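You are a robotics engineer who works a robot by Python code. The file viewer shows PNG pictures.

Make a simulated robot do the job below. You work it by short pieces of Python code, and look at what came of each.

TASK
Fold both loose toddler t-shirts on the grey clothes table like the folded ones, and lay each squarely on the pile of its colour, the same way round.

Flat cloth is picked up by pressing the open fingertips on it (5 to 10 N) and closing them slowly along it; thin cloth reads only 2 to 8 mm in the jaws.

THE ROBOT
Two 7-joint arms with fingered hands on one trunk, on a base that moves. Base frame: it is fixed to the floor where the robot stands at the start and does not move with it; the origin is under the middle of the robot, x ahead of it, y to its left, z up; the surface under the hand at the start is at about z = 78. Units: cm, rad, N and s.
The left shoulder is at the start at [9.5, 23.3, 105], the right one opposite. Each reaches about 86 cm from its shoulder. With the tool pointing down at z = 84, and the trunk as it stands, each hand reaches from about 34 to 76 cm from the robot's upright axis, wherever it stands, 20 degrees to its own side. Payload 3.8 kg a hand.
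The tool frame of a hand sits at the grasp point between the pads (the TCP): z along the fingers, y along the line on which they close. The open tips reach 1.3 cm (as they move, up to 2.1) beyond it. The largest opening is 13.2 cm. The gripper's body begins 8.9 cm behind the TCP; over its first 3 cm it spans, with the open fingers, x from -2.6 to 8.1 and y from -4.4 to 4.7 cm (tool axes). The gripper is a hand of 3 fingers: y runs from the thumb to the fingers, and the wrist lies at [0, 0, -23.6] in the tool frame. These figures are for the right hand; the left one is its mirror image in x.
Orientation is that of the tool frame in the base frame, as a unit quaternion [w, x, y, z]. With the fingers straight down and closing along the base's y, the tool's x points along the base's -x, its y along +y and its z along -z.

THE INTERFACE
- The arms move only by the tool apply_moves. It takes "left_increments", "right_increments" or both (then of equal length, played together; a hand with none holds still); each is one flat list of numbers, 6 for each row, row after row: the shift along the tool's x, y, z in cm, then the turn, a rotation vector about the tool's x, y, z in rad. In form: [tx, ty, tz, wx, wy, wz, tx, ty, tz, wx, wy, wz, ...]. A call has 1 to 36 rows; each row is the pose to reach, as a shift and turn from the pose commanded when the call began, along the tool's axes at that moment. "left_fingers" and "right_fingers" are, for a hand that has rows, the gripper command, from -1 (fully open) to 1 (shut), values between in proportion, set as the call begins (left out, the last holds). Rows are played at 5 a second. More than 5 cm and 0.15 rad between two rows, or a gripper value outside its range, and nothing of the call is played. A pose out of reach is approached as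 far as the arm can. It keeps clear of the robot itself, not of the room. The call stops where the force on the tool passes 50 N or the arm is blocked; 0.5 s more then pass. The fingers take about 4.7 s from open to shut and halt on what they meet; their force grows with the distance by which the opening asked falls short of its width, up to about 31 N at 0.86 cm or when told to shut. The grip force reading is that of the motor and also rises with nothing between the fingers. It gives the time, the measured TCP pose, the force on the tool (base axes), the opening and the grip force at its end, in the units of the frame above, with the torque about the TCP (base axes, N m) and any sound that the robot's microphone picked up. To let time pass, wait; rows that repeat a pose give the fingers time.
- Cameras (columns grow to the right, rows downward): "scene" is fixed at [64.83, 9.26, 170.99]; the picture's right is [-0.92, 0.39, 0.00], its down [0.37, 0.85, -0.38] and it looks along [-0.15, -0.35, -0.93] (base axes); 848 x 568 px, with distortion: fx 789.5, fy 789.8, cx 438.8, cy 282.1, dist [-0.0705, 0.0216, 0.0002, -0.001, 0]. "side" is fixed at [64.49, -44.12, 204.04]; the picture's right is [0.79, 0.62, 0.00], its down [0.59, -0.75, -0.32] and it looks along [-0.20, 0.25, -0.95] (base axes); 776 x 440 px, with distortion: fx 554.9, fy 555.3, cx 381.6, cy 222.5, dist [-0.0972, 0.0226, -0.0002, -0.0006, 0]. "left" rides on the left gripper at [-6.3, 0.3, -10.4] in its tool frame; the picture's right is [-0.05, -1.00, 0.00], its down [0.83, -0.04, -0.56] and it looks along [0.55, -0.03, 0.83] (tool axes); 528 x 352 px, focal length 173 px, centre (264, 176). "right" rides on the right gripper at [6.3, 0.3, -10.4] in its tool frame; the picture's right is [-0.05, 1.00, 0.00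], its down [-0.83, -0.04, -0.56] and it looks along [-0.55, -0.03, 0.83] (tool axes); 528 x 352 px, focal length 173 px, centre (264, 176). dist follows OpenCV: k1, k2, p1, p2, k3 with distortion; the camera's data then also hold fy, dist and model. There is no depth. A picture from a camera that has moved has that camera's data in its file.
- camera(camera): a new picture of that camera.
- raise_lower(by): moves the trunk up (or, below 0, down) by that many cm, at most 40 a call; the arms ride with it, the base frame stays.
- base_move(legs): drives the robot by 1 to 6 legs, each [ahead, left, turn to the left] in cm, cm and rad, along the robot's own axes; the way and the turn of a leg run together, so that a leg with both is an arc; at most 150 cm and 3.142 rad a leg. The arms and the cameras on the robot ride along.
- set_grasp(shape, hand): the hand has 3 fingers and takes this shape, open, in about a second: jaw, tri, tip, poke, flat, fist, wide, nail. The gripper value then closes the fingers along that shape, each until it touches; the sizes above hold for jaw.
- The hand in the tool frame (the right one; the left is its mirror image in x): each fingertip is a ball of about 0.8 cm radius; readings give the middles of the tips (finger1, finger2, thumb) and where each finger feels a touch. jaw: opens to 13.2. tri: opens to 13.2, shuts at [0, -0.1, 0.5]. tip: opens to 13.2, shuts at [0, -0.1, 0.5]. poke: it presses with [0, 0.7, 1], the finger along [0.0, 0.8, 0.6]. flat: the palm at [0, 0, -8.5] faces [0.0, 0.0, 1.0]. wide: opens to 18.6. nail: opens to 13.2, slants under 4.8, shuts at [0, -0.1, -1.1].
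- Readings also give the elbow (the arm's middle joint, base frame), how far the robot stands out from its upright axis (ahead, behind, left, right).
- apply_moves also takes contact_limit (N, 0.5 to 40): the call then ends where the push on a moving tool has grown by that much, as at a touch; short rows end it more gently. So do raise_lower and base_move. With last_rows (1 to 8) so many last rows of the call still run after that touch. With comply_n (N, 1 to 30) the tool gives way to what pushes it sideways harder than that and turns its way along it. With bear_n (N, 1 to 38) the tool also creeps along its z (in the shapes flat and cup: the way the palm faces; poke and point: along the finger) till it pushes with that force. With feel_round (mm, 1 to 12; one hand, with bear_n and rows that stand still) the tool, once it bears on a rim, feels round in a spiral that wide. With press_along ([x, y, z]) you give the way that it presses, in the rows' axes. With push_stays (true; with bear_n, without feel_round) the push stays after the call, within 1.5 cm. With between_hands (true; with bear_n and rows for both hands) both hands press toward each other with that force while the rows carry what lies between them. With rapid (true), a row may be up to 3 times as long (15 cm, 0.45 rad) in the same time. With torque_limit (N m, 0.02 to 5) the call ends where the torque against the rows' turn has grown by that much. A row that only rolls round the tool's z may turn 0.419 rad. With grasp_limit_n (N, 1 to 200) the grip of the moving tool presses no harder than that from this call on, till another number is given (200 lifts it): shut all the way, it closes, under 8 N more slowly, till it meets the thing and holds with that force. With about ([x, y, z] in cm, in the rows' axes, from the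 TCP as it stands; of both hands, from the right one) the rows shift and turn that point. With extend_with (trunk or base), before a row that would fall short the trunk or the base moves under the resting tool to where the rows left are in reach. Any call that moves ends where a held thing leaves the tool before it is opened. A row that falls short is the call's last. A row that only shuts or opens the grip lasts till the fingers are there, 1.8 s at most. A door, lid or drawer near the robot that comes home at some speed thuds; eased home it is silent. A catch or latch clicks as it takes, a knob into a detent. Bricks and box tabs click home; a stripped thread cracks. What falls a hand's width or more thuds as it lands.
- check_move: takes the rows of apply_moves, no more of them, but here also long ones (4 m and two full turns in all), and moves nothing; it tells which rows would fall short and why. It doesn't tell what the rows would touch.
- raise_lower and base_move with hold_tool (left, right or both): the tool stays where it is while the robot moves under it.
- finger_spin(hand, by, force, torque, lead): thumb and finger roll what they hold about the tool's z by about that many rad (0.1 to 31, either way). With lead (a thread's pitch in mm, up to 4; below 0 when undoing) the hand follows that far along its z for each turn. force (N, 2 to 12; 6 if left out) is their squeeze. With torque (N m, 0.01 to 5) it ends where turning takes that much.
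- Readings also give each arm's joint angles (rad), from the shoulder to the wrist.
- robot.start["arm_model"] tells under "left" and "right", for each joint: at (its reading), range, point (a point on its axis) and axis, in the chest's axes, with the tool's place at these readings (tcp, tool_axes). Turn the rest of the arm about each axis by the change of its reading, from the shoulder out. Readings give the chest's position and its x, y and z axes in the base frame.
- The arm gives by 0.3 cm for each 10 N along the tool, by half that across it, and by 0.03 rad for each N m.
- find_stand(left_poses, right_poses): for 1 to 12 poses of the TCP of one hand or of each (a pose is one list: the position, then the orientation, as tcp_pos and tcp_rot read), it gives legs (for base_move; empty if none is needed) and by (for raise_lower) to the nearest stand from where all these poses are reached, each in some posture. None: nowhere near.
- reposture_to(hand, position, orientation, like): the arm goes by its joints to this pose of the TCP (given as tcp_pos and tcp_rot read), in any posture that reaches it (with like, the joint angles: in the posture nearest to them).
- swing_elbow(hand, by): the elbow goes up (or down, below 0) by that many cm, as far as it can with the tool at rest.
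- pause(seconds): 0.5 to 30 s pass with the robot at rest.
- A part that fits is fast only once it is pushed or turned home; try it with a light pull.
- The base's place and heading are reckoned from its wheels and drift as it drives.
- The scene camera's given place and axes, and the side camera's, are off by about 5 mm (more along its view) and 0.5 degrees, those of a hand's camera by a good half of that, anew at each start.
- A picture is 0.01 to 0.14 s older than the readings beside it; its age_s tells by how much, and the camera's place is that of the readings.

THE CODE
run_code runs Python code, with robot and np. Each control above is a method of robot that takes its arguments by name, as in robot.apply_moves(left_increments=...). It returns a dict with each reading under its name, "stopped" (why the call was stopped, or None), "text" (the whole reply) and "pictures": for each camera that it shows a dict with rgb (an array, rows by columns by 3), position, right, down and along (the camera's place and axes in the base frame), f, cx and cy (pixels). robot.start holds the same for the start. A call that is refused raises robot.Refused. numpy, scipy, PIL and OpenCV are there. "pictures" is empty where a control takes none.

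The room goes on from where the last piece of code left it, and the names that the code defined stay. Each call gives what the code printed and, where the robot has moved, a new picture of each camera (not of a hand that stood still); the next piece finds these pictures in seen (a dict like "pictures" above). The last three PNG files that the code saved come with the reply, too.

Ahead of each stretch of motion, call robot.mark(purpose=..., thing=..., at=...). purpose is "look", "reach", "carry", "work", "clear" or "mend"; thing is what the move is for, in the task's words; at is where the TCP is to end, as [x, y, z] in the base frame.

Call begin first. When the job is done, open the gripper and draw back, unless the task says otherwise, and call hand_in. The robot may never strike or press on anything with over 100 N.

Request:
begin()

```text
The code runs in /workdir/runs/start0.
time: 0.0
left_tcp_pos: [37.02, 0.93, 98.09]
left_tcp_rot: [-0.001, -0.001, 1.0, -0.004]
left_wrist_force: [0.0, 0.0, 0.0]
left_ft_torque: [0.0, 0.0, 0.0]
left_width: 13.19
left_gripper_force: 0.0
left_shape: jaw
left_fingertips: [[-1.1, 7.34, 0.52], [1.21, 7.45, 0.54], [0.04, -7.55, 0.43]]
left_joint angles: [2.368, 0.843, -1.169, 1.976, -1.129, 1.686, 0.15]
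left_elbow: [38.82, 30.5, 116.8]
right_tcp_pos: [34.77, -36.93, 97.92]
right_tcp_rot: [-0.001, 0.002, 1.0, 0.0]
right_wrist_force: [0.0, 0.0, 0.0]
right_ft_torque: [0.0, 0.0, 0.0]
right_width: 13.19
right_gripper_force: 0.1
right_shape: jaw
right_fingertips: [[1.19, 7.43, 0.43], [-1.2, 7.43, 0.47], [0.06, -7.58, 0.42]]
right_joint angles: [-0.689, 1.841, 1.67, 2.086, 2.021, -1.817, -0.815]
right_elbow: [12.2, -54.5, 113.09]
trunk travel left (down, up): [-33.9, 14.3]
robot x, y, heading: [0.06, 0.16, -0.002]
stands out: [46.0, 28.0, 36.0, 62.0]
chest position: [4.87, 0.02, 103.83]
chest axes: [[0.8666, 0.0, -0.499], [0.0, 1.0, 0.0], [0.499, 0.0, 0.8666]]
at 0 s; pictures: scene, right, left, side
```

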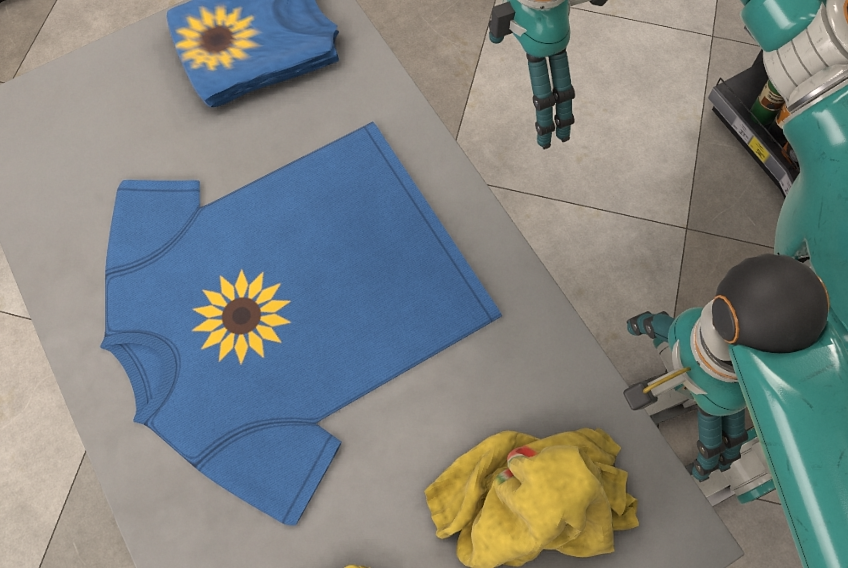

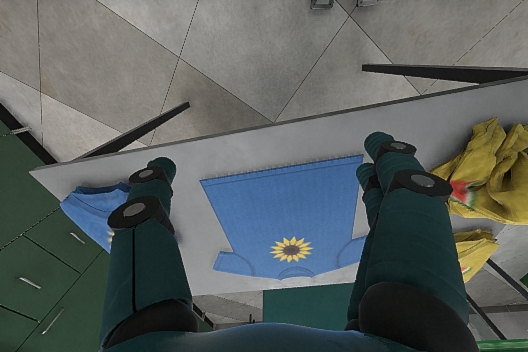

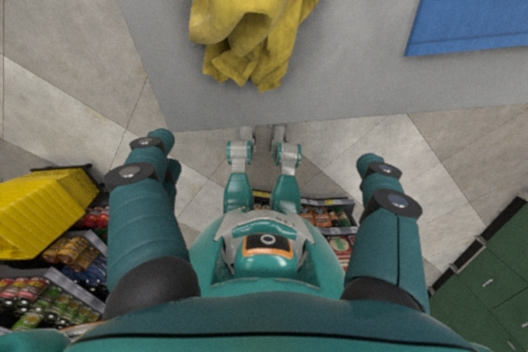

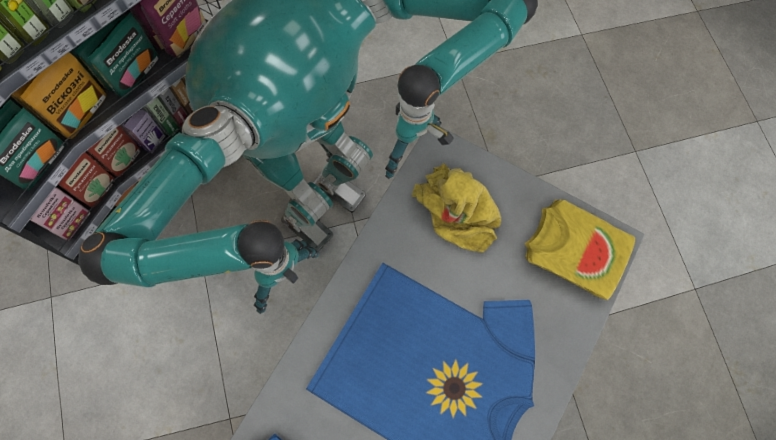

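```python
import cv2, numpy as np
from PIL import Image
print(robot.start.keys())
P=robot.start['pictures']
for k,v in P.items():
    print(k,{a:(b if a!='rgb' else b.shape) for a,b in v.items()})
print(robot.start['arm_model'])
print([m for m in dir(robot) if not m.startswith('_')])
```

```text
dict_keys(['stopped', 'text', 'time', 'left_tcp_pos', 'left_tcp_rot', 'left_wrist_force', 'left_ft_torque', 'left_width', 'left_gripper_force', 'left_shape', 'left_fingertips', 'left_joint angles', 'left_elbow', 'right_tcp_pos', 'right_tcp_rot', 'right_wrist_force', 'right_ft_torque', 'right_width', 'right_gripper_force', 'right_shape', 'right_fingertips', 'right_joint angles', 'right_elbow', 'trunk travel left (down, up)', 'robot x, y, heading', 'stands out', 'chest position', 'chest axes', 'pictures', 'arm_model'])
scene {'position': array([ 64.83,   9.26, 170.99]), 'right': array([-0.9187,  0.3949,  0.    ]), 'down': array([ 0.3658,  0.8512, -0.3762]), 'along': array([-0.1486, -0.3457, -0.9265]), 'f': 789.5, 'cx': 438.8, 'cy': 282.1, 'fy': 789.8, 'dist': array([-0.0705,  0.0216,  0.0002, -0.001 ,  0.    ]), 'model': 'radial', 'age_s': 0.041, 'rgb': (568, 848, 3)}
right {'position': array([ 28.62, -36.61, 108.36]), 'right': array([5.370e-02, 9.986e-01, 2.000e-04]), 'down': array([ 0.8311, -0.0448,  0.5543]), 'along': array([ 0.5536, -0.0297, -0.8323]), 'f': 173.4, 'cx': 264.0, 'cy': 176.0, 'age_s': 0.029, 'rgb': (352, 528, 3)}
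left {'position': array([ 43.3 ,   1.34, 108.55]), 'right': array([ 0.0554, -0.9984,  0.0073]), 'down': array([-0.8296, -0.042 ,  0.5568]), 'along': array([-0.5556, -0.0369, -0.8306]), 'f': 173.4, 'cx': 264.0, 'cy': 176.0, 'age_s': 0.046, 'rgb': (352, 528, 3)}
side {'position': array([ 64.49, -44.12, 204.04]), 'right': array([0.7859, 0.6184, 0.    ]), 'down': array([ 0.5864, -0.7452, -0.3175]), 'along': array([-0.1964,  0.2495, -0.9482]), 'f': 554.9, 'cx': 381.6, 'cy': 222.5, 'fy': 555.3, 'dist': array([-0.0972,  0.0226, -0.0002, -0.0006,  0.    ]), 'model': 'radial', 'age_s': 0.039, 'rgb': (440, 776, 3)}
{'left': {'at': [2.36754, 0.84212, -1.16937, 1.97641, -1.1294, 1.68599, 0.15027], 'range': [[-1.15192, 2.96706], [-0.40143, 2.56563], [-2.56563, 2.56563], [0.03491, 2.51327], [-2.86234, 2.86234], [-2.00713, 2.00713], [-3.00197, 3.00197]], 'point': [[2.0, 17.39, 0.0], [3.43, 23.26, 3.34], [9.22, 26.27, 10.48], [22.89, 30.55, 28.17], [22.79, 20.96, 30.89], [18.98, 1.09, 31.56], [21.72, 1.05, 26.78]], 'axis': [[0.0, -0.9553, -0.2955], [-0.7151, -0.2066, 0.6678], [-0.5988, -0.3119, -0.7377], [0.7992, -0.1721, -0.5759], [0.1879, 0.9817, -0.0327], [0.8577, -0.1478, 0.4925], [-0.4971, 0.007, 0.8677]], 'slides': [False, False, False, False, False, False, False], 'tcp': [30.73, 0.93, 11.05], 'tool_axes': [[-0.8677, -0.002, -0.4971], [0.0017, 1.0, -0.0071], [0.4971, -0.007, -0.8677]]}, 'right': {'at': [-0.68871, 1.8408, 1.67115, 2.08602, 2.02127, -1.81759, -0.81472], 'range': [[-1.15192, 2.96706], [-0.40143, 2.56563], [-2.56563, 2.56563], [0.03491, 2.51327], [-2.86234, 2.86234], [-2.00713, 2.00713], [-3.00197, 3.00197]], 'point': [[2.0, -17.39, 0.0], [0.7, -24.15, 0.44], [0.52, -33.46, 3.09], [1.73, -54.52, 11.63], [7.18, -50.37, 18.88], [17.14, -36.95, 30.3], [19.87, -36.95, 25.52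]], 'axis': [[0.0, -0.9553, 0.2955], [-0.7721, 0.1878, 0.6071], [-0.0191, -0.9618, 0.2732], [-0.8318, 0.1669, 0.5294], [0.4922, 0.6628, 0.5643], [0.5932, -0.7298, 0.3398], [0.4975, 0.0005, -0.8674]], 'slides': [False, False, False, False, False, False, False], 'tcp': [28.89, -36.94, 9.79], 'tool_axes': [[-0.8674, 0.0033, -0.4975], [0.0026, 1.0, 0.0021], [0.4975, 0.0005, -0.8674]]}}
['Refused', 'start']
at 0 s; pictures: none, as the robot has not moved
```

```python
def Kd(c):
    K=np.array([[c['f'],0,c['cx']],[0,c.get('fy',c['f']),c['cy']],[0,0,1.]])
    d=np.array(c.get('dist',np.zeros(5)),float)
    return K,d
def Rc(c):
    R=np.array([c['right'],c['down'],c['along']],float)
    u,s,vt=np.linalg.svd(R); return u@vt
def proj(c,X):
    X=np.asarray(X,float); sh=X.shape[:-1]
    Y=(X.reshape(-1,3)-c['position'])@Rc(c).T
    K,d=Kd(c)
    x=Y[:,0]/Y[:,2]; y=Y[:,1]/Y[:,2]; r2=x*x+y*y
    k=1+d[0]*r2+d[1]*r2**2+d[4]*r2**3
    xd=x*k+2*d[2]*x*y+d[3]*(r2+2*x*x); yd=y*k+d[2]*(r2+2*y*y)+2*d[3]*x*y
    uv=np.stack([K[0,0]*xd+K[0,2],K[1,1]*yd+K[1,2]],-1)
    uv[(Y[:,2]<=0.1)]=-1e4
    if np.any(d!=0): uv[r2>1.5]=-1e4
    return uv.reshape(sh+(2,))
def ray(c,uv):
    K,d=Kd(c)
    n=cv2.undistortPoints(np.array(uv,float).reshape(-1,1,2),K,d).reshape(-1,2)
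    v=np.c_[n,np.ones(len(n))]@Rc(c)
    return v/np.linalg.norm(v,axis=1,keepdims=True)
def unp(c,uv,z=78.):
    v=ray(c,uv); t=(z-c['position'][2])/v[:,2]
    r=c['position']+v*t[:,None]
    return r[0] if np.ndim(uv)==1 else r
def tri(cs,uvs):
    A=np.zeros((3,3));b=np.zeros(3)
    for c,uv in zip(cs,uvs):
        v=ray(c,uv)[0];M=np.eye(3)-np.outer(v,v);A+=M;b+=M@c['position']
    X=np.linalg.solve(A,b)
    e=[np.linalg.norm((np.eye(3)-np.outer(ray(c,uv)[0],ray(c,uv)[0]))@(X-c['position'])) for c,uv in zip(cs,uvs)]
    return X,e
def top(c,z=78.,xr=(25,110),yr=(-90,40),s=8,grid=True):
    # image up = +x, image right = -y
    xs=np.arange(xr[1],xr[0],-1/s); ys=np.arange(yr[1],yr[0],-1/s)
    Yg,Xg=np.meshgrid(ys,xs)
    uv=proj(c,np.stack([Xg,Yg,np.full_like(Xg,z)],-1)).astype(np.float32)
    im=cv2.remap(np.ascontiguousarray(c['rgb']),uv[...,0],uv[...,1],cv2.INTER_CUBIC)
    if grid:
        ov=im.copy()
        for x in range(int(np.ceil(xr[0]/10))*10,int(xr[1])+1,10):
            r=int(round((xr[1]-x)*s)); cv2.line(ov,(0,r),(im.shape[1],r),(255,255,255),1); cv2.putText(im,str(x),(2,r-2),0,0.45,(255,0,0),1);cv2.putText(ov,str(x),(2,r-2),0,0.45,(255,0,0),1)
        for y in range(int(np.ceil(yr[0]/10))*10,int(yr[1])+1,10):
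            q=int(round((yr[1]-y)*s)); cv2.line(ov,(q,0),(q,im.shape[0]),(255,255,255),1); cv2.putText(im,str(y),(q+2,12),0,0.45,(255,0,0),1);cv2.putText(ov,str(y),(q+2,12),0,0.45,(255,0,0),1)
        im=cv2.addWeighted(im,0.7,ov,0.3,0)
    return im
def save(n,im): Image.fromarray(np.ascontiguousarray(im)).save(n)
P0=P
save('a.png',top(P['scene'])); save('b.png',top(P['side']))
save('c.png',top(P['right']))
```

```text
at 0 s; pictures: a.png, b.png, c.png
```

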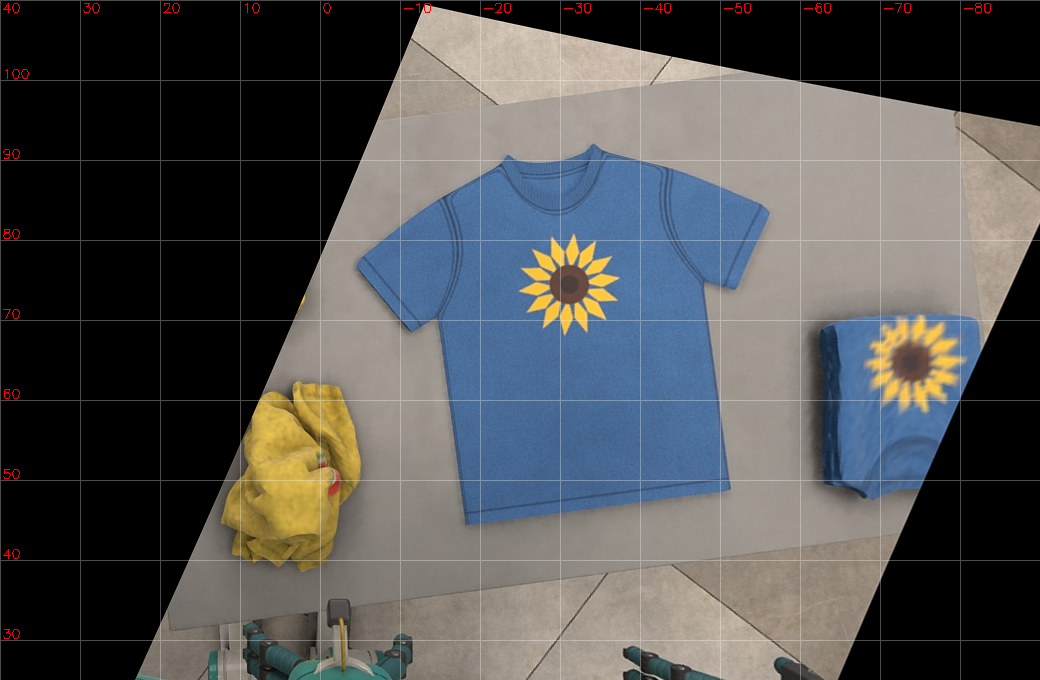

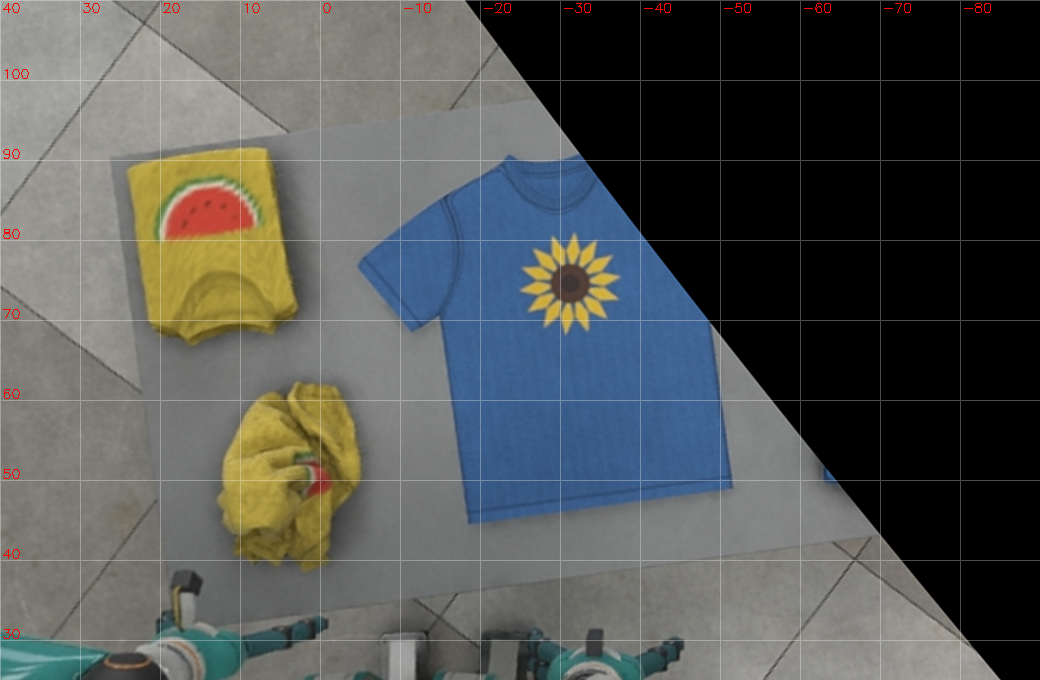

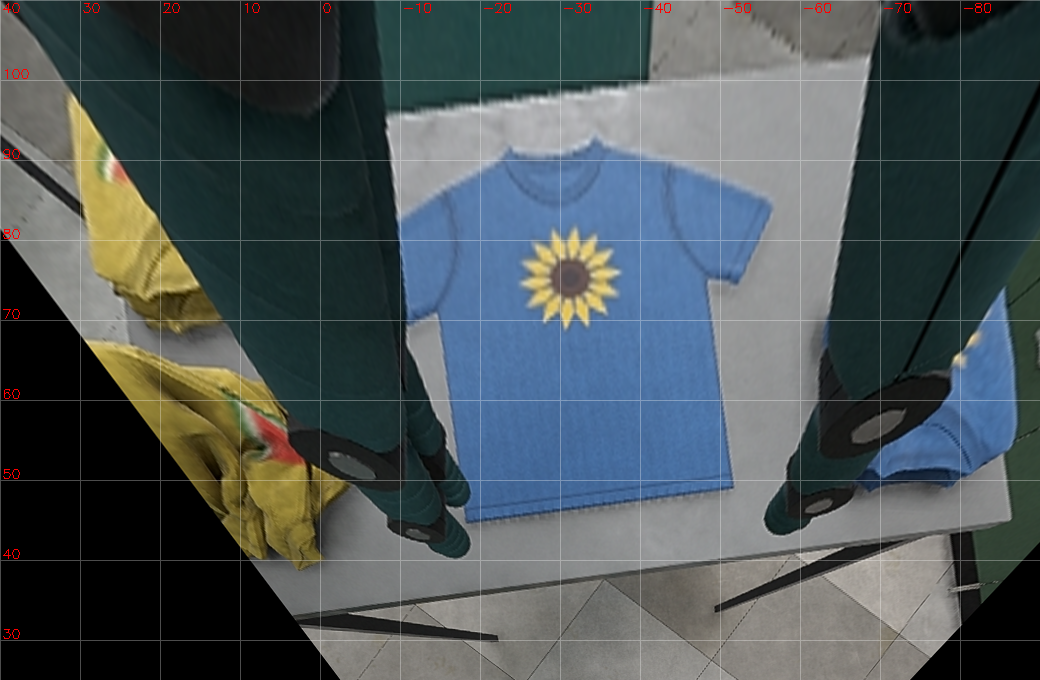

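```python
def crop(c,box,k=4):
    im=c['rgb'][box[1]:box[3],box[0]:box[2]]
    return cv2.resize(im,None,fx=k,fy=k,interpolation=cv2.INTER_CUBIC)
save('a.png',crop(P['scene'],(150,0,360,130),5))
save('b.png',crop(P['side'],(500,170,660,320),6))
save('c.png',crop(P['scene'],(410,410,660,568),4))
```

```text
at 0 s; pictures: a.png, b.png, c.png
```

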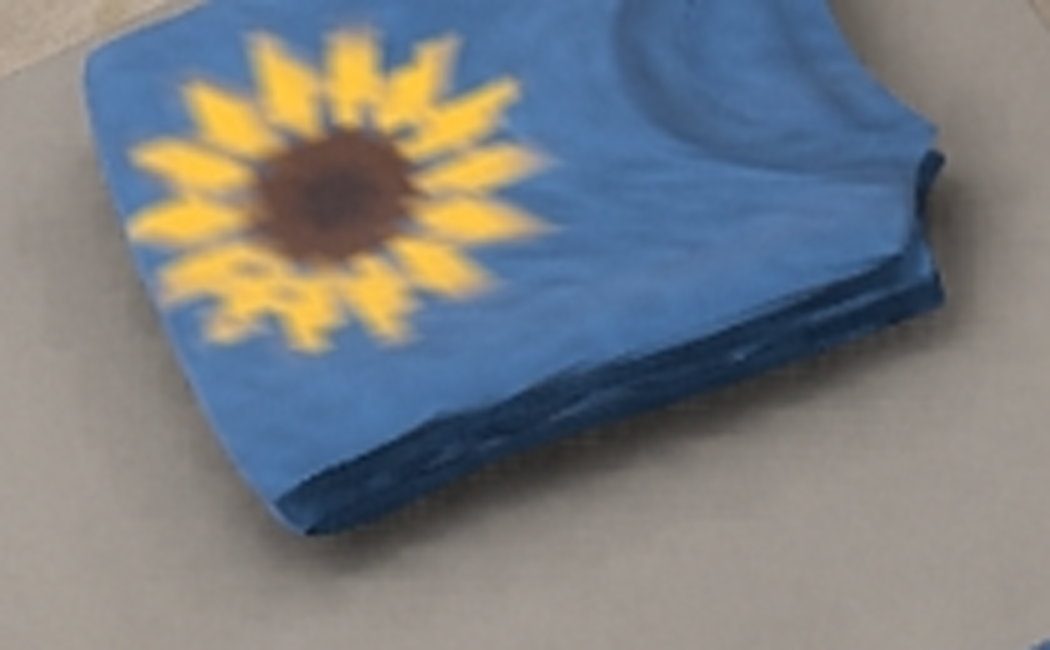

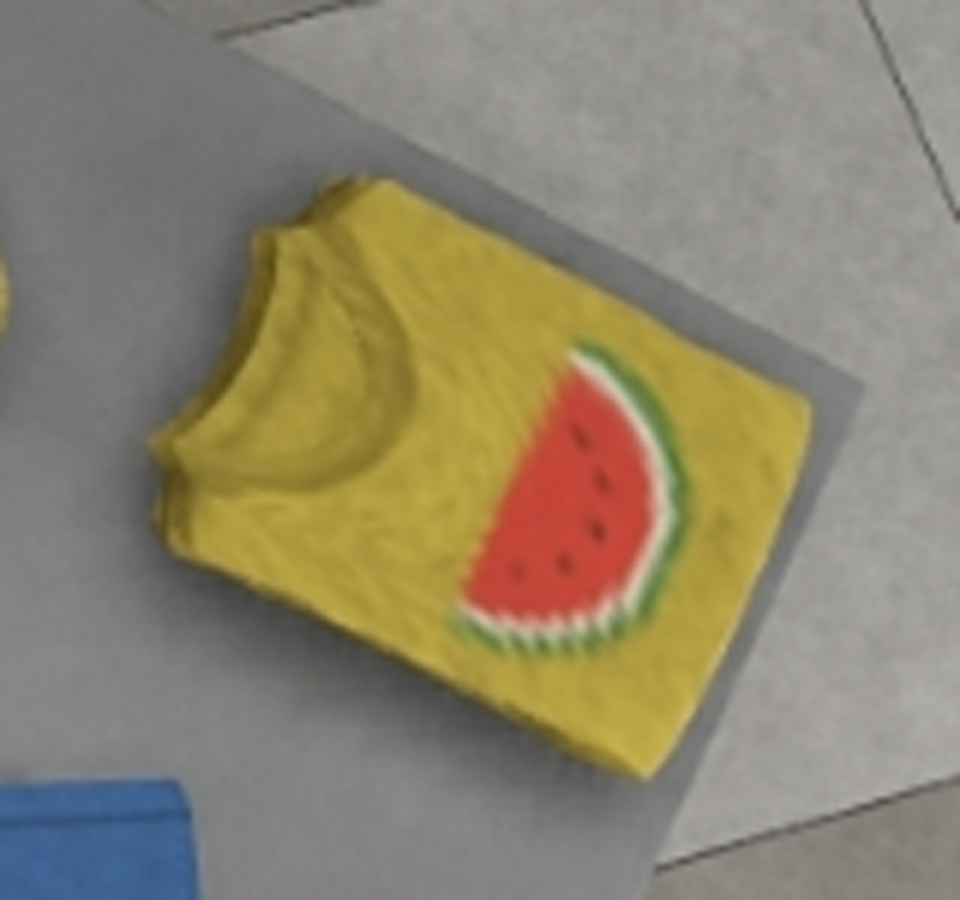

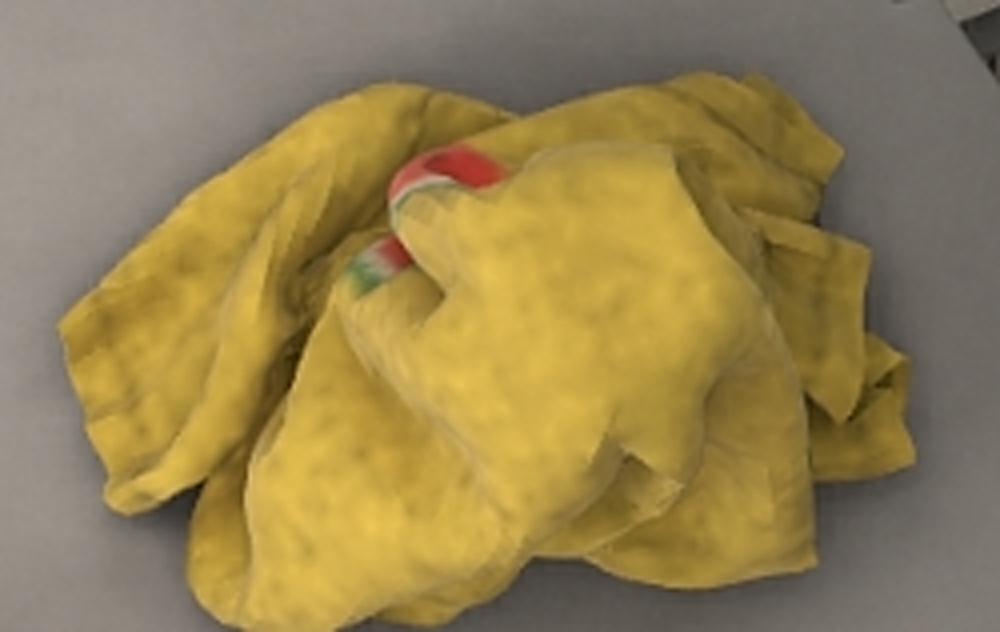

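```python
import time
save('a.png',crop(P['scene'],(80,300,360,540),4))
save('b.png',crop(P['side'],(180,60,520,330),3))
save('c.png',np.vstack([crop(P['left'],(0,0,528,352),2),crop(P['right'],(0,0,528,352),2)]))
```

```text
at 0 s; pictures: a.png, b.png, c.png
```

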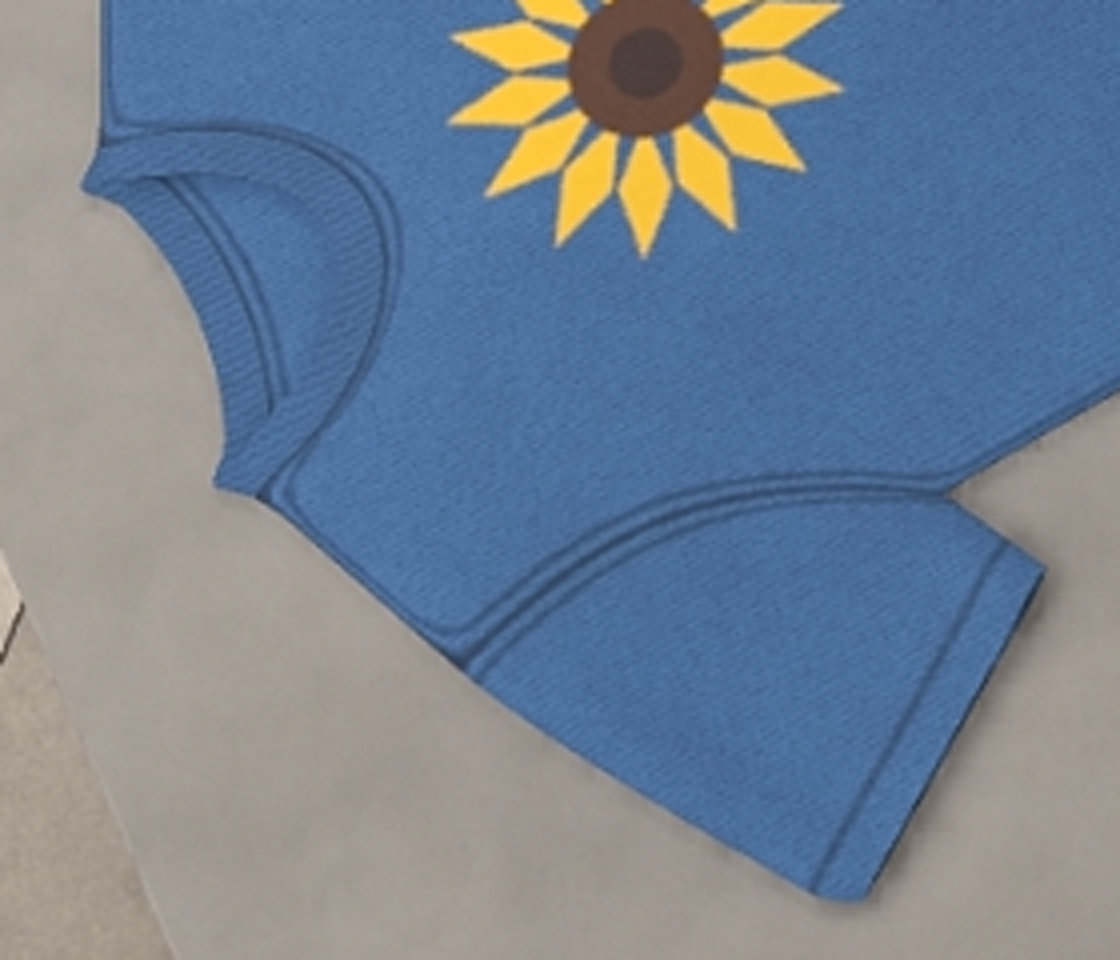

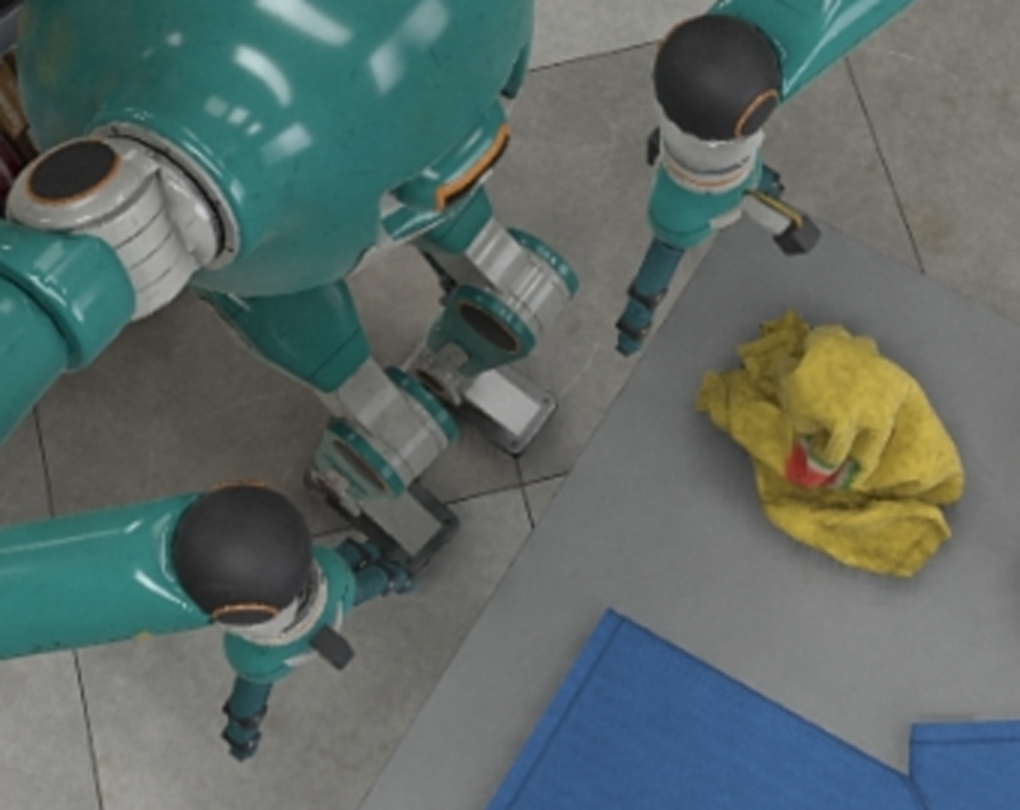

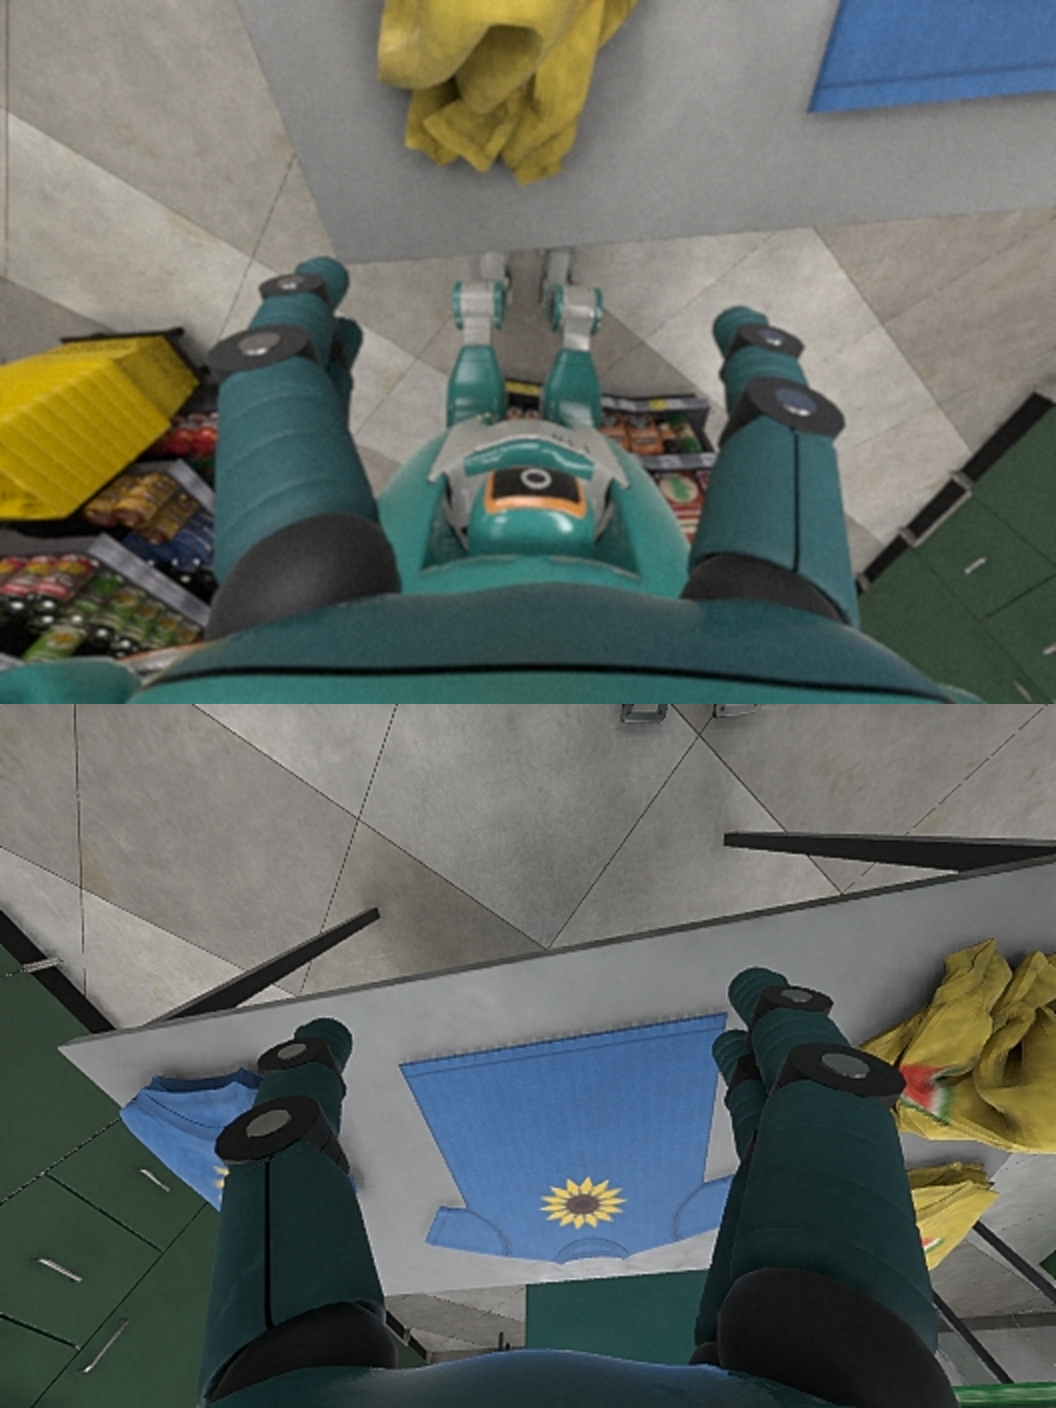

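```python
from scipy.spatial.transform import Rotation as Rot, Slerp
sc,sd,lc,rc=P['scene'],P['side'],P['left'],P['right']
print('table near-left',unp(sc,(743,556)),unp(lc,(167,131)),'far-left',unp(sd,(643.7,234.3)),'near right',unp(rc,(29,170)))
print('edge',unp(sc,(488,184)),unp(sc,(358,0)),'far',unp(sc,(0,240)),unp(sc,(135,568)),'right edge',unp(sc,(0,83)),unp(sc,(155,14)))
for n,a,b in [('hemL',(501,317),(384,263)),('hemR',(372,122),(307,390)),('flower',(241,316),(454,388)),('slv',(297,524),(530,300))]:
    print(n,tri([sc,sd],[a,b]))
print('left knee',tri([lc,sd],[(239,151),(353,157)]))
print('right knee',tri([lc,sd],[(289,153),(312,202)]))
print('head',tri([lc,sd],[(267,246),(341,114)]))
print('legs',unp(rc,(189,104),0),unp(rc,(363,67),0))
print('cab',unp(rc,(0,104),0),unp(rc,(58,163),0),unp(lc,(527,204),0),unp(lc,(430,296),0))
print('shelf',unp(sd,(0,222),0),unp(sd,(75,262),0),unp(sc,(710,98),10),unp(sc,(785,195),10))
```

```text
table near-left [31.45012816 18.9360817  78.        ] [31.71502443 17.95410477 78.        ] far-left [90.36463194 26.08817577 78.        ] near right [ 44.73172179 -85.85224183  78.        ]
edge [ 38.24930871 -35.86720422  78.        ] [ 42.99159412 -72.2695422   78.        ] far [100.95226429 -53.93072539  78.        ] [95.02018376 -7.03201038 78.        ] right edge [ 96.14923048 -79.30562578  78.        ] [ 71.89539283 -82.17834987  78.        ]
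hemL (array([ 44.6830159 , -18.27159743,  77.26368382]), [np.float64(0.20707824010248943), np.float64(0.2070782401024961)])
hemR (array([ 49.13948631, -51.56930547,  77.37962893]), [np.float64(0.28153152899453143), np.float64(0.2815315289945317)])
flower (array([ 74.611881  , -31.20438317,  77.5608415 ]), [np.float64(0.04844201028578199), np.float64(0.04844201028579784)])
slv (array([76.7589277 , -4.5271928 , 77.74783579]), [np.float64(0.2452786344077405), np.float64(0.24527863440772274)])
left knee (array([10.51458212,  9.86084223, 42.18421656]), [np.float64(0.5020220841913303), np.float64(0.5020220841913228)])
right knee (array([ 11.73450512, -10.69572242,  45.36695854]), [np.float64(0.9135051249709506), np.float64(0.9135051249709502)])
head (array([18.00966155, -0.23955779, 91.72537319]), [np.float64(0.5380312594134622), np.float64(0.5380312594134614)])
legs [ 47.50949682 -81.7829201    0.        ] [34.29153056 15.577748    0.        ]
cab [  41.53569253 -192.75439378    0.        ] [ 8.16093841e+01 -1.86940934e+02  1.42108547e-14] [ -46.78267169 -230.44658281    0.        ] [-2.23338611e+02 -2.51704568e+02 -1.42108547e-14]
shelf [-9.94136674e+01 -8.59140142e+01  2.84217094e-14] [-61.59595217 -77.05897437   0.        ] [-41.78491245 -69.38412337  10.        ] [-44.15501814 -39.00727729  10.        ]
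at 0 s; pictures: none, as the robot has not moved
```

```python
S=dict(robot.start)
def q2R(q): return Rot.from_quat([q[1],q[2],q[3],q[0]])
def R2q(R):
    q=R.as_quat(); return [float(q[3]),float(q[0]),float(q[1]),float(q[2])]
def pose(h,st=None):
    st=st or S
    return np.array(st[h+'_tcp_pos'],float),q2R(st[h+'_tcp_rot'])
def Rz(d): return Rot.from_euler('z',d,degrees=True)
def down(ydeg,tilt=0,tdir=0):
    # tool down, tool y (thumb->fingers) pointing to azimuth ydeg; fingers leaned by tilt toward azimuth tdir
    R=Rz(ydeg-90)*q2R([0,0,1,0])
    t=np.radians(tdir); ax=np.array([np.sin(t),-np.cos(t),0])
    return Rot.from_rotvec(ax*np.radians(tilt))*R
def inc(p0,R0,p,R):
    return list(R0.inv().apply(np.array(p,float)-p0))+list((R0.inv()*R).as_rotvec())
def rows(h,poses,ref=None):
    p0,R0=ref or pose(h)
    return [float(x) for p,R in poses for x in inc(p0,R0,p,R)]
def dirv(d): return np.array([np.cos(np.radians(d)),np.sin(np.radians(d)),0.])
AM=robot.start['arm_model']
def fk(h,q,st=None,allp=False):
    st=st or S; m=AM[h]
    R=np.eye(3);t=np.zeros(3);pts=[];axs=[]
    for i in range(7):
        a=np.array(m['axis'][i]);a/=np.linalg.norm(a);p=np.array(m['point'][i])
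        pts.append(R@p+t);axs.append(R@a)
        Ri=Rot.from_rotvec(a*(q[i]-m['at'][i])).as_matrix()
        t=t+R@(p-Ri@p);R=R@Ri
    C=np.array(st['chest axes']).T;c=np.array(st['chest position'])
    pos=C@(R@np.array(m['tcp'])+t)+c;Rt=C@R@np.array(m['tool_axes']).T
    if allp: return pos,Rt,np.array(pts)@C.T+c,np.array(axs)@C.T
    return pos,Rt
for h in('left','right'):
    r=fk(h,S[h+'_joint angles'],allp=True);print(h,r[0].round(2),r[2].round(1))
ZT=77.6
TH=7.4
A=dirv(TH);B=dirv(TH+90)
# blue outline from scene camera
def px(c,l,z=ZT): return np.array([unp(c,p,z) for p in l])
o=px(sc,[(501,317),(372,122),(101,346),(135,421),(121,181),(200,181),(201,207),(318,423),(341,442),(297,524),(105,275),(196,467)])
Hc=(o[0]+o[1])/2
print(Hc)
print(np.c_[(o-Hc)@A,(o-Hc)@B].round(1))
def to_now(p,R,stand):
    # pose as it would be for the robot where it stands now
    x,y,hd=S['robot x, y, heading']
    Q=Rz(np.degrees(hd)-stand[2])
    return Q.apply(np.array(p)-[stand[0],stand[1],0])+[x,y,0],Q*R
def chk(L=None,Rr=None,stand=None):
    kw={}
    for h,ps in(('left',L),('right',Rr)):
        if ps is not None:
            if stand is not None: ps=[to_now(p,R,stand) for p,R in ps]
            kw[h+'_increments']=rows(h,ps)
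    return robot.check_move(**kw)
gN=Hc+2.2*A-8.8*B; gF=Hc+41.2*A-8.8*B
gN[2]=gF[2]=79.5
up=np.array([0,0,1.])
stand=(12.6,-33,-37.5)
for yd in (TH+90,TH-90):
    r=chk([(gF+8*up,down(yd)),(gF,down(yd))],[(gN+8*up,down(yd)),(gN,down(yd))],stand)
    print(yd,r)
```

```text
left [37.03  0.96 98.11] [[  6.6  17.4 102.8]
 [  9.5  23.3 105. ]
 [ 18.1  26.3 108.3]
 [ 38.8  30.6 116.8]
 [ 40.   21.  119.3]
 [ 37.1   1.1 121.7]
 [ 37.1   1.1 116.2]]
right [ 34.8  -36.92  97.86] [[  6.6 -17.4 102.8]
 [  5.7 -24.1 103.9]
 [  6.9 -33.4 106.2]
 [ 12.2 -54.5 113. ]
 [ 20.5 -50.3 116.6]
 [ 34.9 -36.9 121.5]
 [ 34.8 -36.9 116. ]]
[ 46.71945163 -34.79021907  77.6       ]
[[ -0.   16.8]
 [  0.  -16.8]
 [ 45.   -5.4]
 [ 45.    5.6]
 [ 34.  -26.1]
 [ 24.6 -20.5]
 [ 26.1 -16.8]
 [ 26.   17. ]
 [ 24.7  20.4]
 [ 33.5  26.1]
 [ 41.  -14.2]
 [ 40.8  14.4]]
97.4 {'stopped': None, 'text': 'right hand would fall short: row 1, 2 (row 1: joint 2 at its end (1 is at the shoulder); short by 26.7 cm and 0.384 rad; the last pose is in reach with the trunk moved by 10.0 cm; with extend_with the robot looks for a place from which the rows are in reach)\nleft fingertips at the last pose, as now bent (base frame): [[59.3, 48.4, 79.0], [57.6, 46.7, 79.0], [69.0, 36.9, 79.1]]\nright fingertips at the last pose, as now bent (base frame): [[29.9, 19.2, 79.0], [31.7, 20.9, 79.0], [41.3, 9.4, 79.1]]', 'right hand would fall short': 'row 1, 2 (row 1: joint 2 at its end (1 is at the shoulder); short by 26.7 cm and 0.384 rad; the last pose is in reach with the trunk moved by 10.0 cm; with extend_with the robot looks for a place from which the rows are in reach)', 'left fingertips at the last pose, as now bent (base frame)': [[59.3, 48.4, 79.0], [57.6, 46.7, 79.0], [69.0, 36.9, 79.1]], 'right fingertips at the last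 pose, as now bent (base frame)': [[29.9, 19.2, 79.0], [31.7, 20.9, 79.0], [41.3, 9.4, 79.1]], 'pictures': {}}
-82.6 {'stopped': None, 'text': 'left hand would fall short: row 1, 2 (row 1: joint 7 at its end (1 is at the shoulder); short by 8.8 cm and 0.419 rad; another posture of the arm reaches the last pose; with extend_with the robot looks for a place from which the rows are in reach)\nright hand would fall short: row 1, 2 (row 1: joint 2 at its end (1 is at the shoulder); short by 26.7 cm and 1.187 rad; the last pose is in reach with the trunk moved by 10.0 cm; with extend_with the robot looks for a place from which the rows are in reach)\nleft fingertips at the last pose, as now bent (base frame): [[68.1, 36.2, 79.0], [69.8, 37.8, 79.0], [58.4, 47.6, 79.1]]\nright fingertips at the last pose, as now bent (base frame): [[42.1, 10.4, 79.0], [40.4, 8.7, 79.0], [30.7, 20.1, 79.1]]', 'left hand would fall short': 'row 1, 2 (row 1: joint 7 at its end (1 is at the shoulder); short by 8.8 cm and 0.419 rad; another posture of the arm reaches the last pose; with extend_with the robot looks for a place from which the rows are in reach)', 'right hand would fall short': 'row 1, 2 (row 1: joint 2 at its end (1 is at the shoulder); short by 26.7 cm and 1.187 rad; the last pose is in reach with the trunk moved by 10.0 cm; with extend_with the robot looks for a place from which the rows are in reach)', 'left fingertips at the last pose, as now bent (base frame)': [[68.1, 36.2, 79.0], [69.8, 37.8, 79.0], [58.4, 47.6, 79.1]], 'right fingertips at the last pose, as now bent (base frame)': [[42.1, 10.4, 79.0], [40.4, 8.7, 79.0], [30.7, 20.1, 79.1]], 'pictures': {}}
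at 0 s; pictures: scene, side
```

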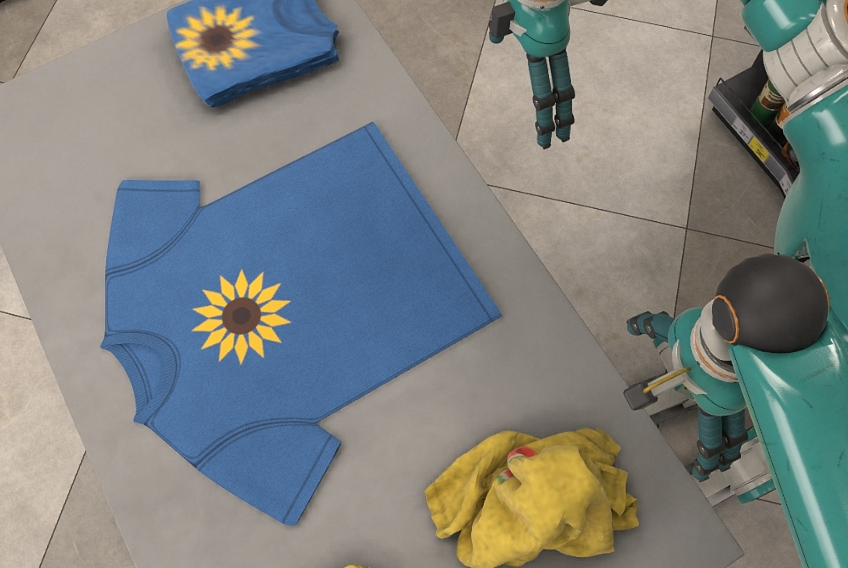

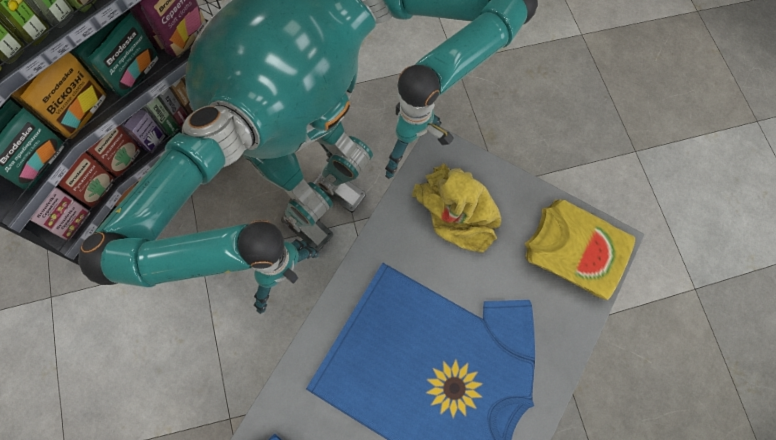

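```python
from scipy.optimize import least_squares
LIM=np.array(AM['left']['range'])
def jac(h,q,st=None):
    pos,Rt,pts,axs=fk(h,q,st,True)
    J=np.vstack([np.cross(axs,pos-pts).T,axs.T*30])
    return pos,Rt,J,pts
def ik(h,p,R,q0,st=None,it=60,center=0.15):
    q=np.array(q0,float);Rm=R.as_matrix();mid=LIM.mean(1);hw=(LIM[:,1]-LIM[:,0])/2
    for i in range(it):
        pos,Rt,J,pts=jac(h,q,st)
        e=np.r_[p-pos,30*Rot.from_matrix(Rm@Rt.T).as_rotvec()]
        u=(q-mid)/hw
        w=1/(1+30*u**8*1.0)
        Jw=J*w
        Ji=(w[:,None]*J.T)@np.linalg.inv(Jw@J.T+1.0*np.eye(6))
        n=np.linalg.norm(e)
        dq=Ji@(e*min(1,6/max(n,1e-9)))
        if i<it-10: dq+=(np.eye(7)-Ji@J)@(-center*u**5)
        q=np.clip(q+dq,LIM[:,0]+0.03,LIM[:,1]-0.03)
    pos,Rt,J,pts=jac(h,q,st)
    return q,np.linalg.norm(p-pos),np.linalg.norm(Rot.from_matrix(Rm@Rt.T).as_rotvec()),pts[3]
qL=np.array(S['left_joint angles'])
pl,Rl=pose('left')
print('mirror',fk('right',qL)[0].round(1),fk('right',qL)[1].round(2))
t=time.time()
for y in (45,30,15,0,-10,-20):
    s=''
    for x in (30,36,44,52,60,66,70,74):
        r=chk([(np.array([max(x,40),y,90.]),down(90)),(np.array([x,y,79.5]),down(90))])
        m=r.get('left hand would fall short')
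        q,e,er,el=ik('left',np.array([x,y,79.5]),down(90),qL)
        s+=f"{x}:{'ok' if m is None else m[m.find('(')+1:][:28]}/{e:.1f} | "
    print(y,s)
print(time.time()-t)
```

```text
mirror [37.1 -0.9 98.1] [[ 1.   -0.   -0.  ]
 [-0.   -1.    0.01]
 [-0.   -0.01 -1.  ]]
45 30:ok/0.0 | 36:ok/0.0 | 44:ok/0.0 | 52:ok/0.0 | 60:ok/0.0 | 66:ok/0.0 | 70:row 1: the arm is stretched;/1.1 | 74:row 1: the arm is stretched;/4.0 | 
30 30:ok/3.6 | 36:ok/0.0 | 44:ok/0.0 | 52:ok/0.0 | 60:ok/0.0 | 66:ok/0.0 | 70:ok/0.0 | 74:row 1: the arm is stretched;/1.5 | 
15 30:row 2: joint 4, 6 at its end/3.3 | 36:ok/0.0 | 44:ok/0.0 | 52:ok/0.0 | 60:ok/0.0 | 66:ok/0.0 | 70:ok/0.0 | 74:row 1: the arm is stretched;/1.7 | 
0 30:ok/0.0 | 36:ok/0.0 | 44:ok/0.0 | 52:ok/0.0 | 60:ok/0.0 | 66:ok/0.0 | 70:row 1: the arm is stretched;/1.6 | 74:row 1: the arm is stretched;/25.3 | 
-10 30:ok/0.0 | 36:ok/0.0 | 44:ok/0.0 | 52:ok/0.0 | 60:ok/0.0 | 66:row 1: the arm is stretched;/2.1 | 70:row 1: the arm is stretched;/11.1 | 74:row 1: the arm is stretched;/7.6 | 
-20 30:ok/0.0 | 36:ok/0.0 | 44:ok/0.0 | 52:ok/0.0 | 60:row 1: the arm is stretched;/2.7 | 66:row 1: the arm is stretched;/6.2 | 70:row 1: the arm is stretched;/10.5 | 74:row 1: the arm is stretched;/10.5 | 
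5.930970191955566
at 0 s; pictures: scene, side
```

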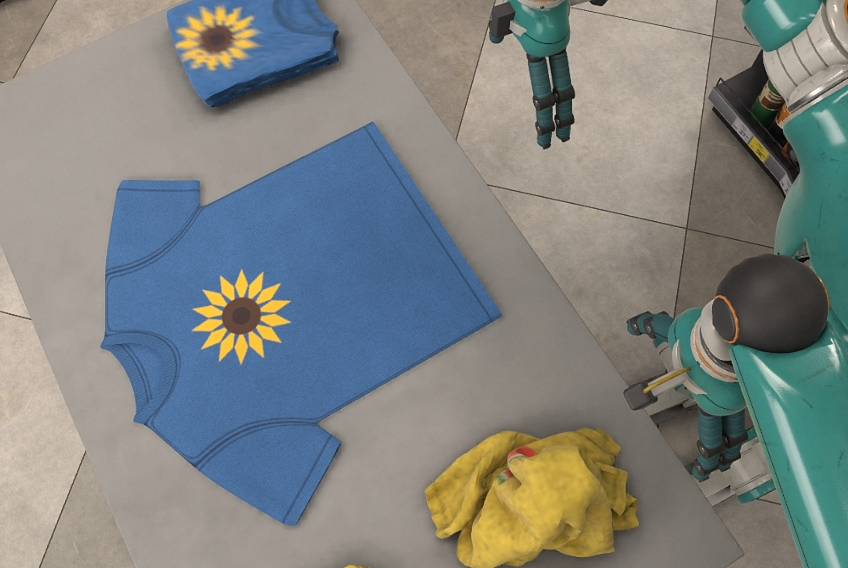

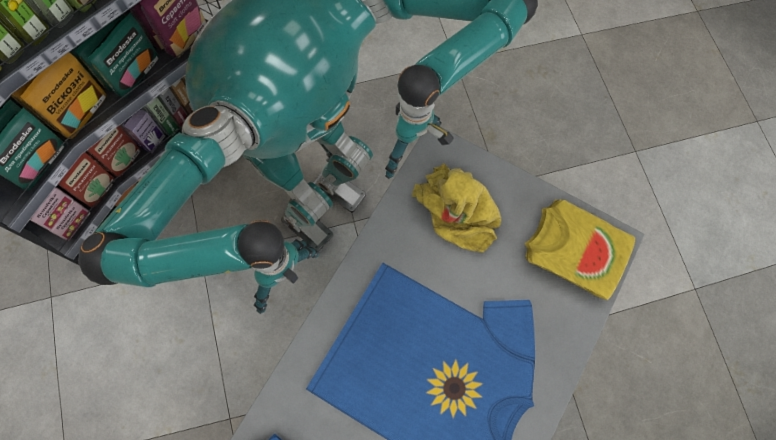

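```python
def ik2(h,p,R,seeds=None,n=1):
    best=[]
    for q7 in (-2,0,2):
        q0=np.array([2.0,0.8,-1.1,1.4,-1.1,1.5,q7])
        q,e,er,el=ik(h,np.array(p,float),R,q0,it=120)
        if e<0.3 and er<0.02: best.append((np.abs((q-LIM.mean(1))/((LIM[:,1]-LIM[:,0])/2)).max(),q,el))
    best.sort(key=lambda a:a[0])
    return best[0] if best else None
np.set_printoptions(precision=2,suppress=True,linewidth=160)
for p in [(45,20,79.5),(65,20,79.5),(42,-8,79.5)]:
    for yd in (0,45,90,135,180,-135,-90,-45):
        b=ik2('left',p,down(yd))
        print(p,yd,None if b is None else (b[1],b[2]))
```

```text
(45, 20, 79.5) 0 (array([ 2.02,  1.34, -1.51,  2.12, -1.5 ,  1.35, -1.93]), array([ 32.04,  46.2 , 109.5 ]))
(45, 20, 79.5) 45 (array([ 2.02,  1.34, -1.52,  2.12, -1.5 ,  1.35, -1.14]), array([ 32.05,  46.18, 109.58]))
(45, 20, 79.5) 90 (array([ 2.02,  1.34, -1.52,  2.12, -1.5 ,  1.35, -0.36]), array([ 32.05,  46.17, 109.58]))
(45, 20, 79.5) 135 (array([ 2.02,  1.34, -1.52,  2.12, -1.5 ,  1.35,  0.43]), array([ 32.05,  46.17, 109.58]))
(45, 20, 79.5) 180 (array([ 2.02,  1.34, -1.52,  2.12, -1.5 ,  1.35,  1.21]), array([ 32.05,  46.18, 109.59]))
(45, 20, 79.5) -135 (array([ 2.03,  1.34, -1.53,  2.12, -1.5 ,  1.34,  2.  ]), array([ 32.04,  46.16, 109.69]))
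(45, 20, 79.5) -90 (array([ 2.3 ,  1.32, -1.86,  2.12, -1.43,  1.18,  2.76]), array([ 32.08,  44.65, 114.12]))
(45, 20, 79.5) -45 (array([ 1.91,  1.33, -1.37,  2.12, -1.53,  1.42, -2.71]), array([ 32.02,  46.58, 107.61]))
(65, 20, 79.5) 0 (array([ 2.02,  0.92, -1.48,  1.13, -1.43,  1.45, -2.5 ]), array([ 39.59,  35.47, 106.29]))
(65, 20, 79.5) 45 (array([ 2.08,  0.92, -1.6 ,  1.13, -1.34,  1.39, -1.72]), array([ 39.6 ,  35.12, 107.75]))
(65, 20, 79.5) 90 (array([ 2.08,  0.92, -1.61,  1.13, -1.34,  1.39, -0.94]), array([ 39.61,  35.09, 107.81]))
(65, 20, 79.5) 135 (array([ 2.08,  0.92, -1.61,  1.13, -1.34,  1.39, -0.15]), array([ 39.61,  35.09, 107.81]))
(65, 20, 79.5) 180 (array([ 2.08,  0.92, -1.61,  1.13, -1.34,  1.39,  0.63]), array([ 39.61,  35.09, 107.81]))
(65, 20, 79.5) -135 (array([ 2.09,  0.92, -1.61,  1.13, -1.34,  1.39,  1.42]), array([ 39.6 ,  35.09, 107.83]))
(65, 20, 79.5) -90 (array([ 2.11,  0.92, -1.66,  1.13, -1.3 ,  1.37,  2.2 ]), array([ 39.6 ,  34.91, 108.42]))
(65, 20, 79.5) -45 (array([ 2.38,  0.83, -2.24,  1.13, -0.85,  1.12,  2.84]), array([ 39.53,  30.96, 114.39]))
(42, -8, 79.5) 0 (array([ 2.23,  0.51, -1.55,  1.71, -1.43,  1.34, -1.49]), array([ 41.53,  21.23, 109.46]))
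(42, -8, 79.5) 45 (array([ 2.23,  0.51, -1.55,  1.71, -1.43,  1.34, -0.7 ]), array([ 41.53,  21.22, 109.49]))
(42, -8, 79.5) 90 (array([ 2.23,  0.51, -1.55,  1.71, -1.43,  1.34,  0.08]), array([ 41.53,  21.22, 109.49]))
(42, -8, 79.5) 135 (array([ 2.23,  0.51, -1.55,  1.71, -1.43,  1.34,  0.87]), array([ 41.53,  21.22, 109.5 ]))
(42, -8, 79.5) 180 (array([ 2.23,  0.51, -1.55,  1.71, -1.43,  1.34,  1.65]), array([ 41.52,  21.21, 109.56]))
(42, -8, 79.5) -135 (array([ 2.35,  0.51, -1.69,  1.71, -1.33,  1.21,  2.41]), array([ 40.77,  20.26, 112.87]))
(42, -8, 79.5) -90 (array([ 2.83,  0.27, -2.29,  1.7 , -0.6 ,  0.71,  2.79]), array([ 33.02,  11.35, 124.11]))
(42, -8, 79.5) -45 (array([ 2.2 ,  0.51, -1.52,  1.71, -1.45,  1.37, -2.27]), array([ 41.65,  21.39, 108.69]))
at 0 s; pictures: none, as the robot has not moved
```

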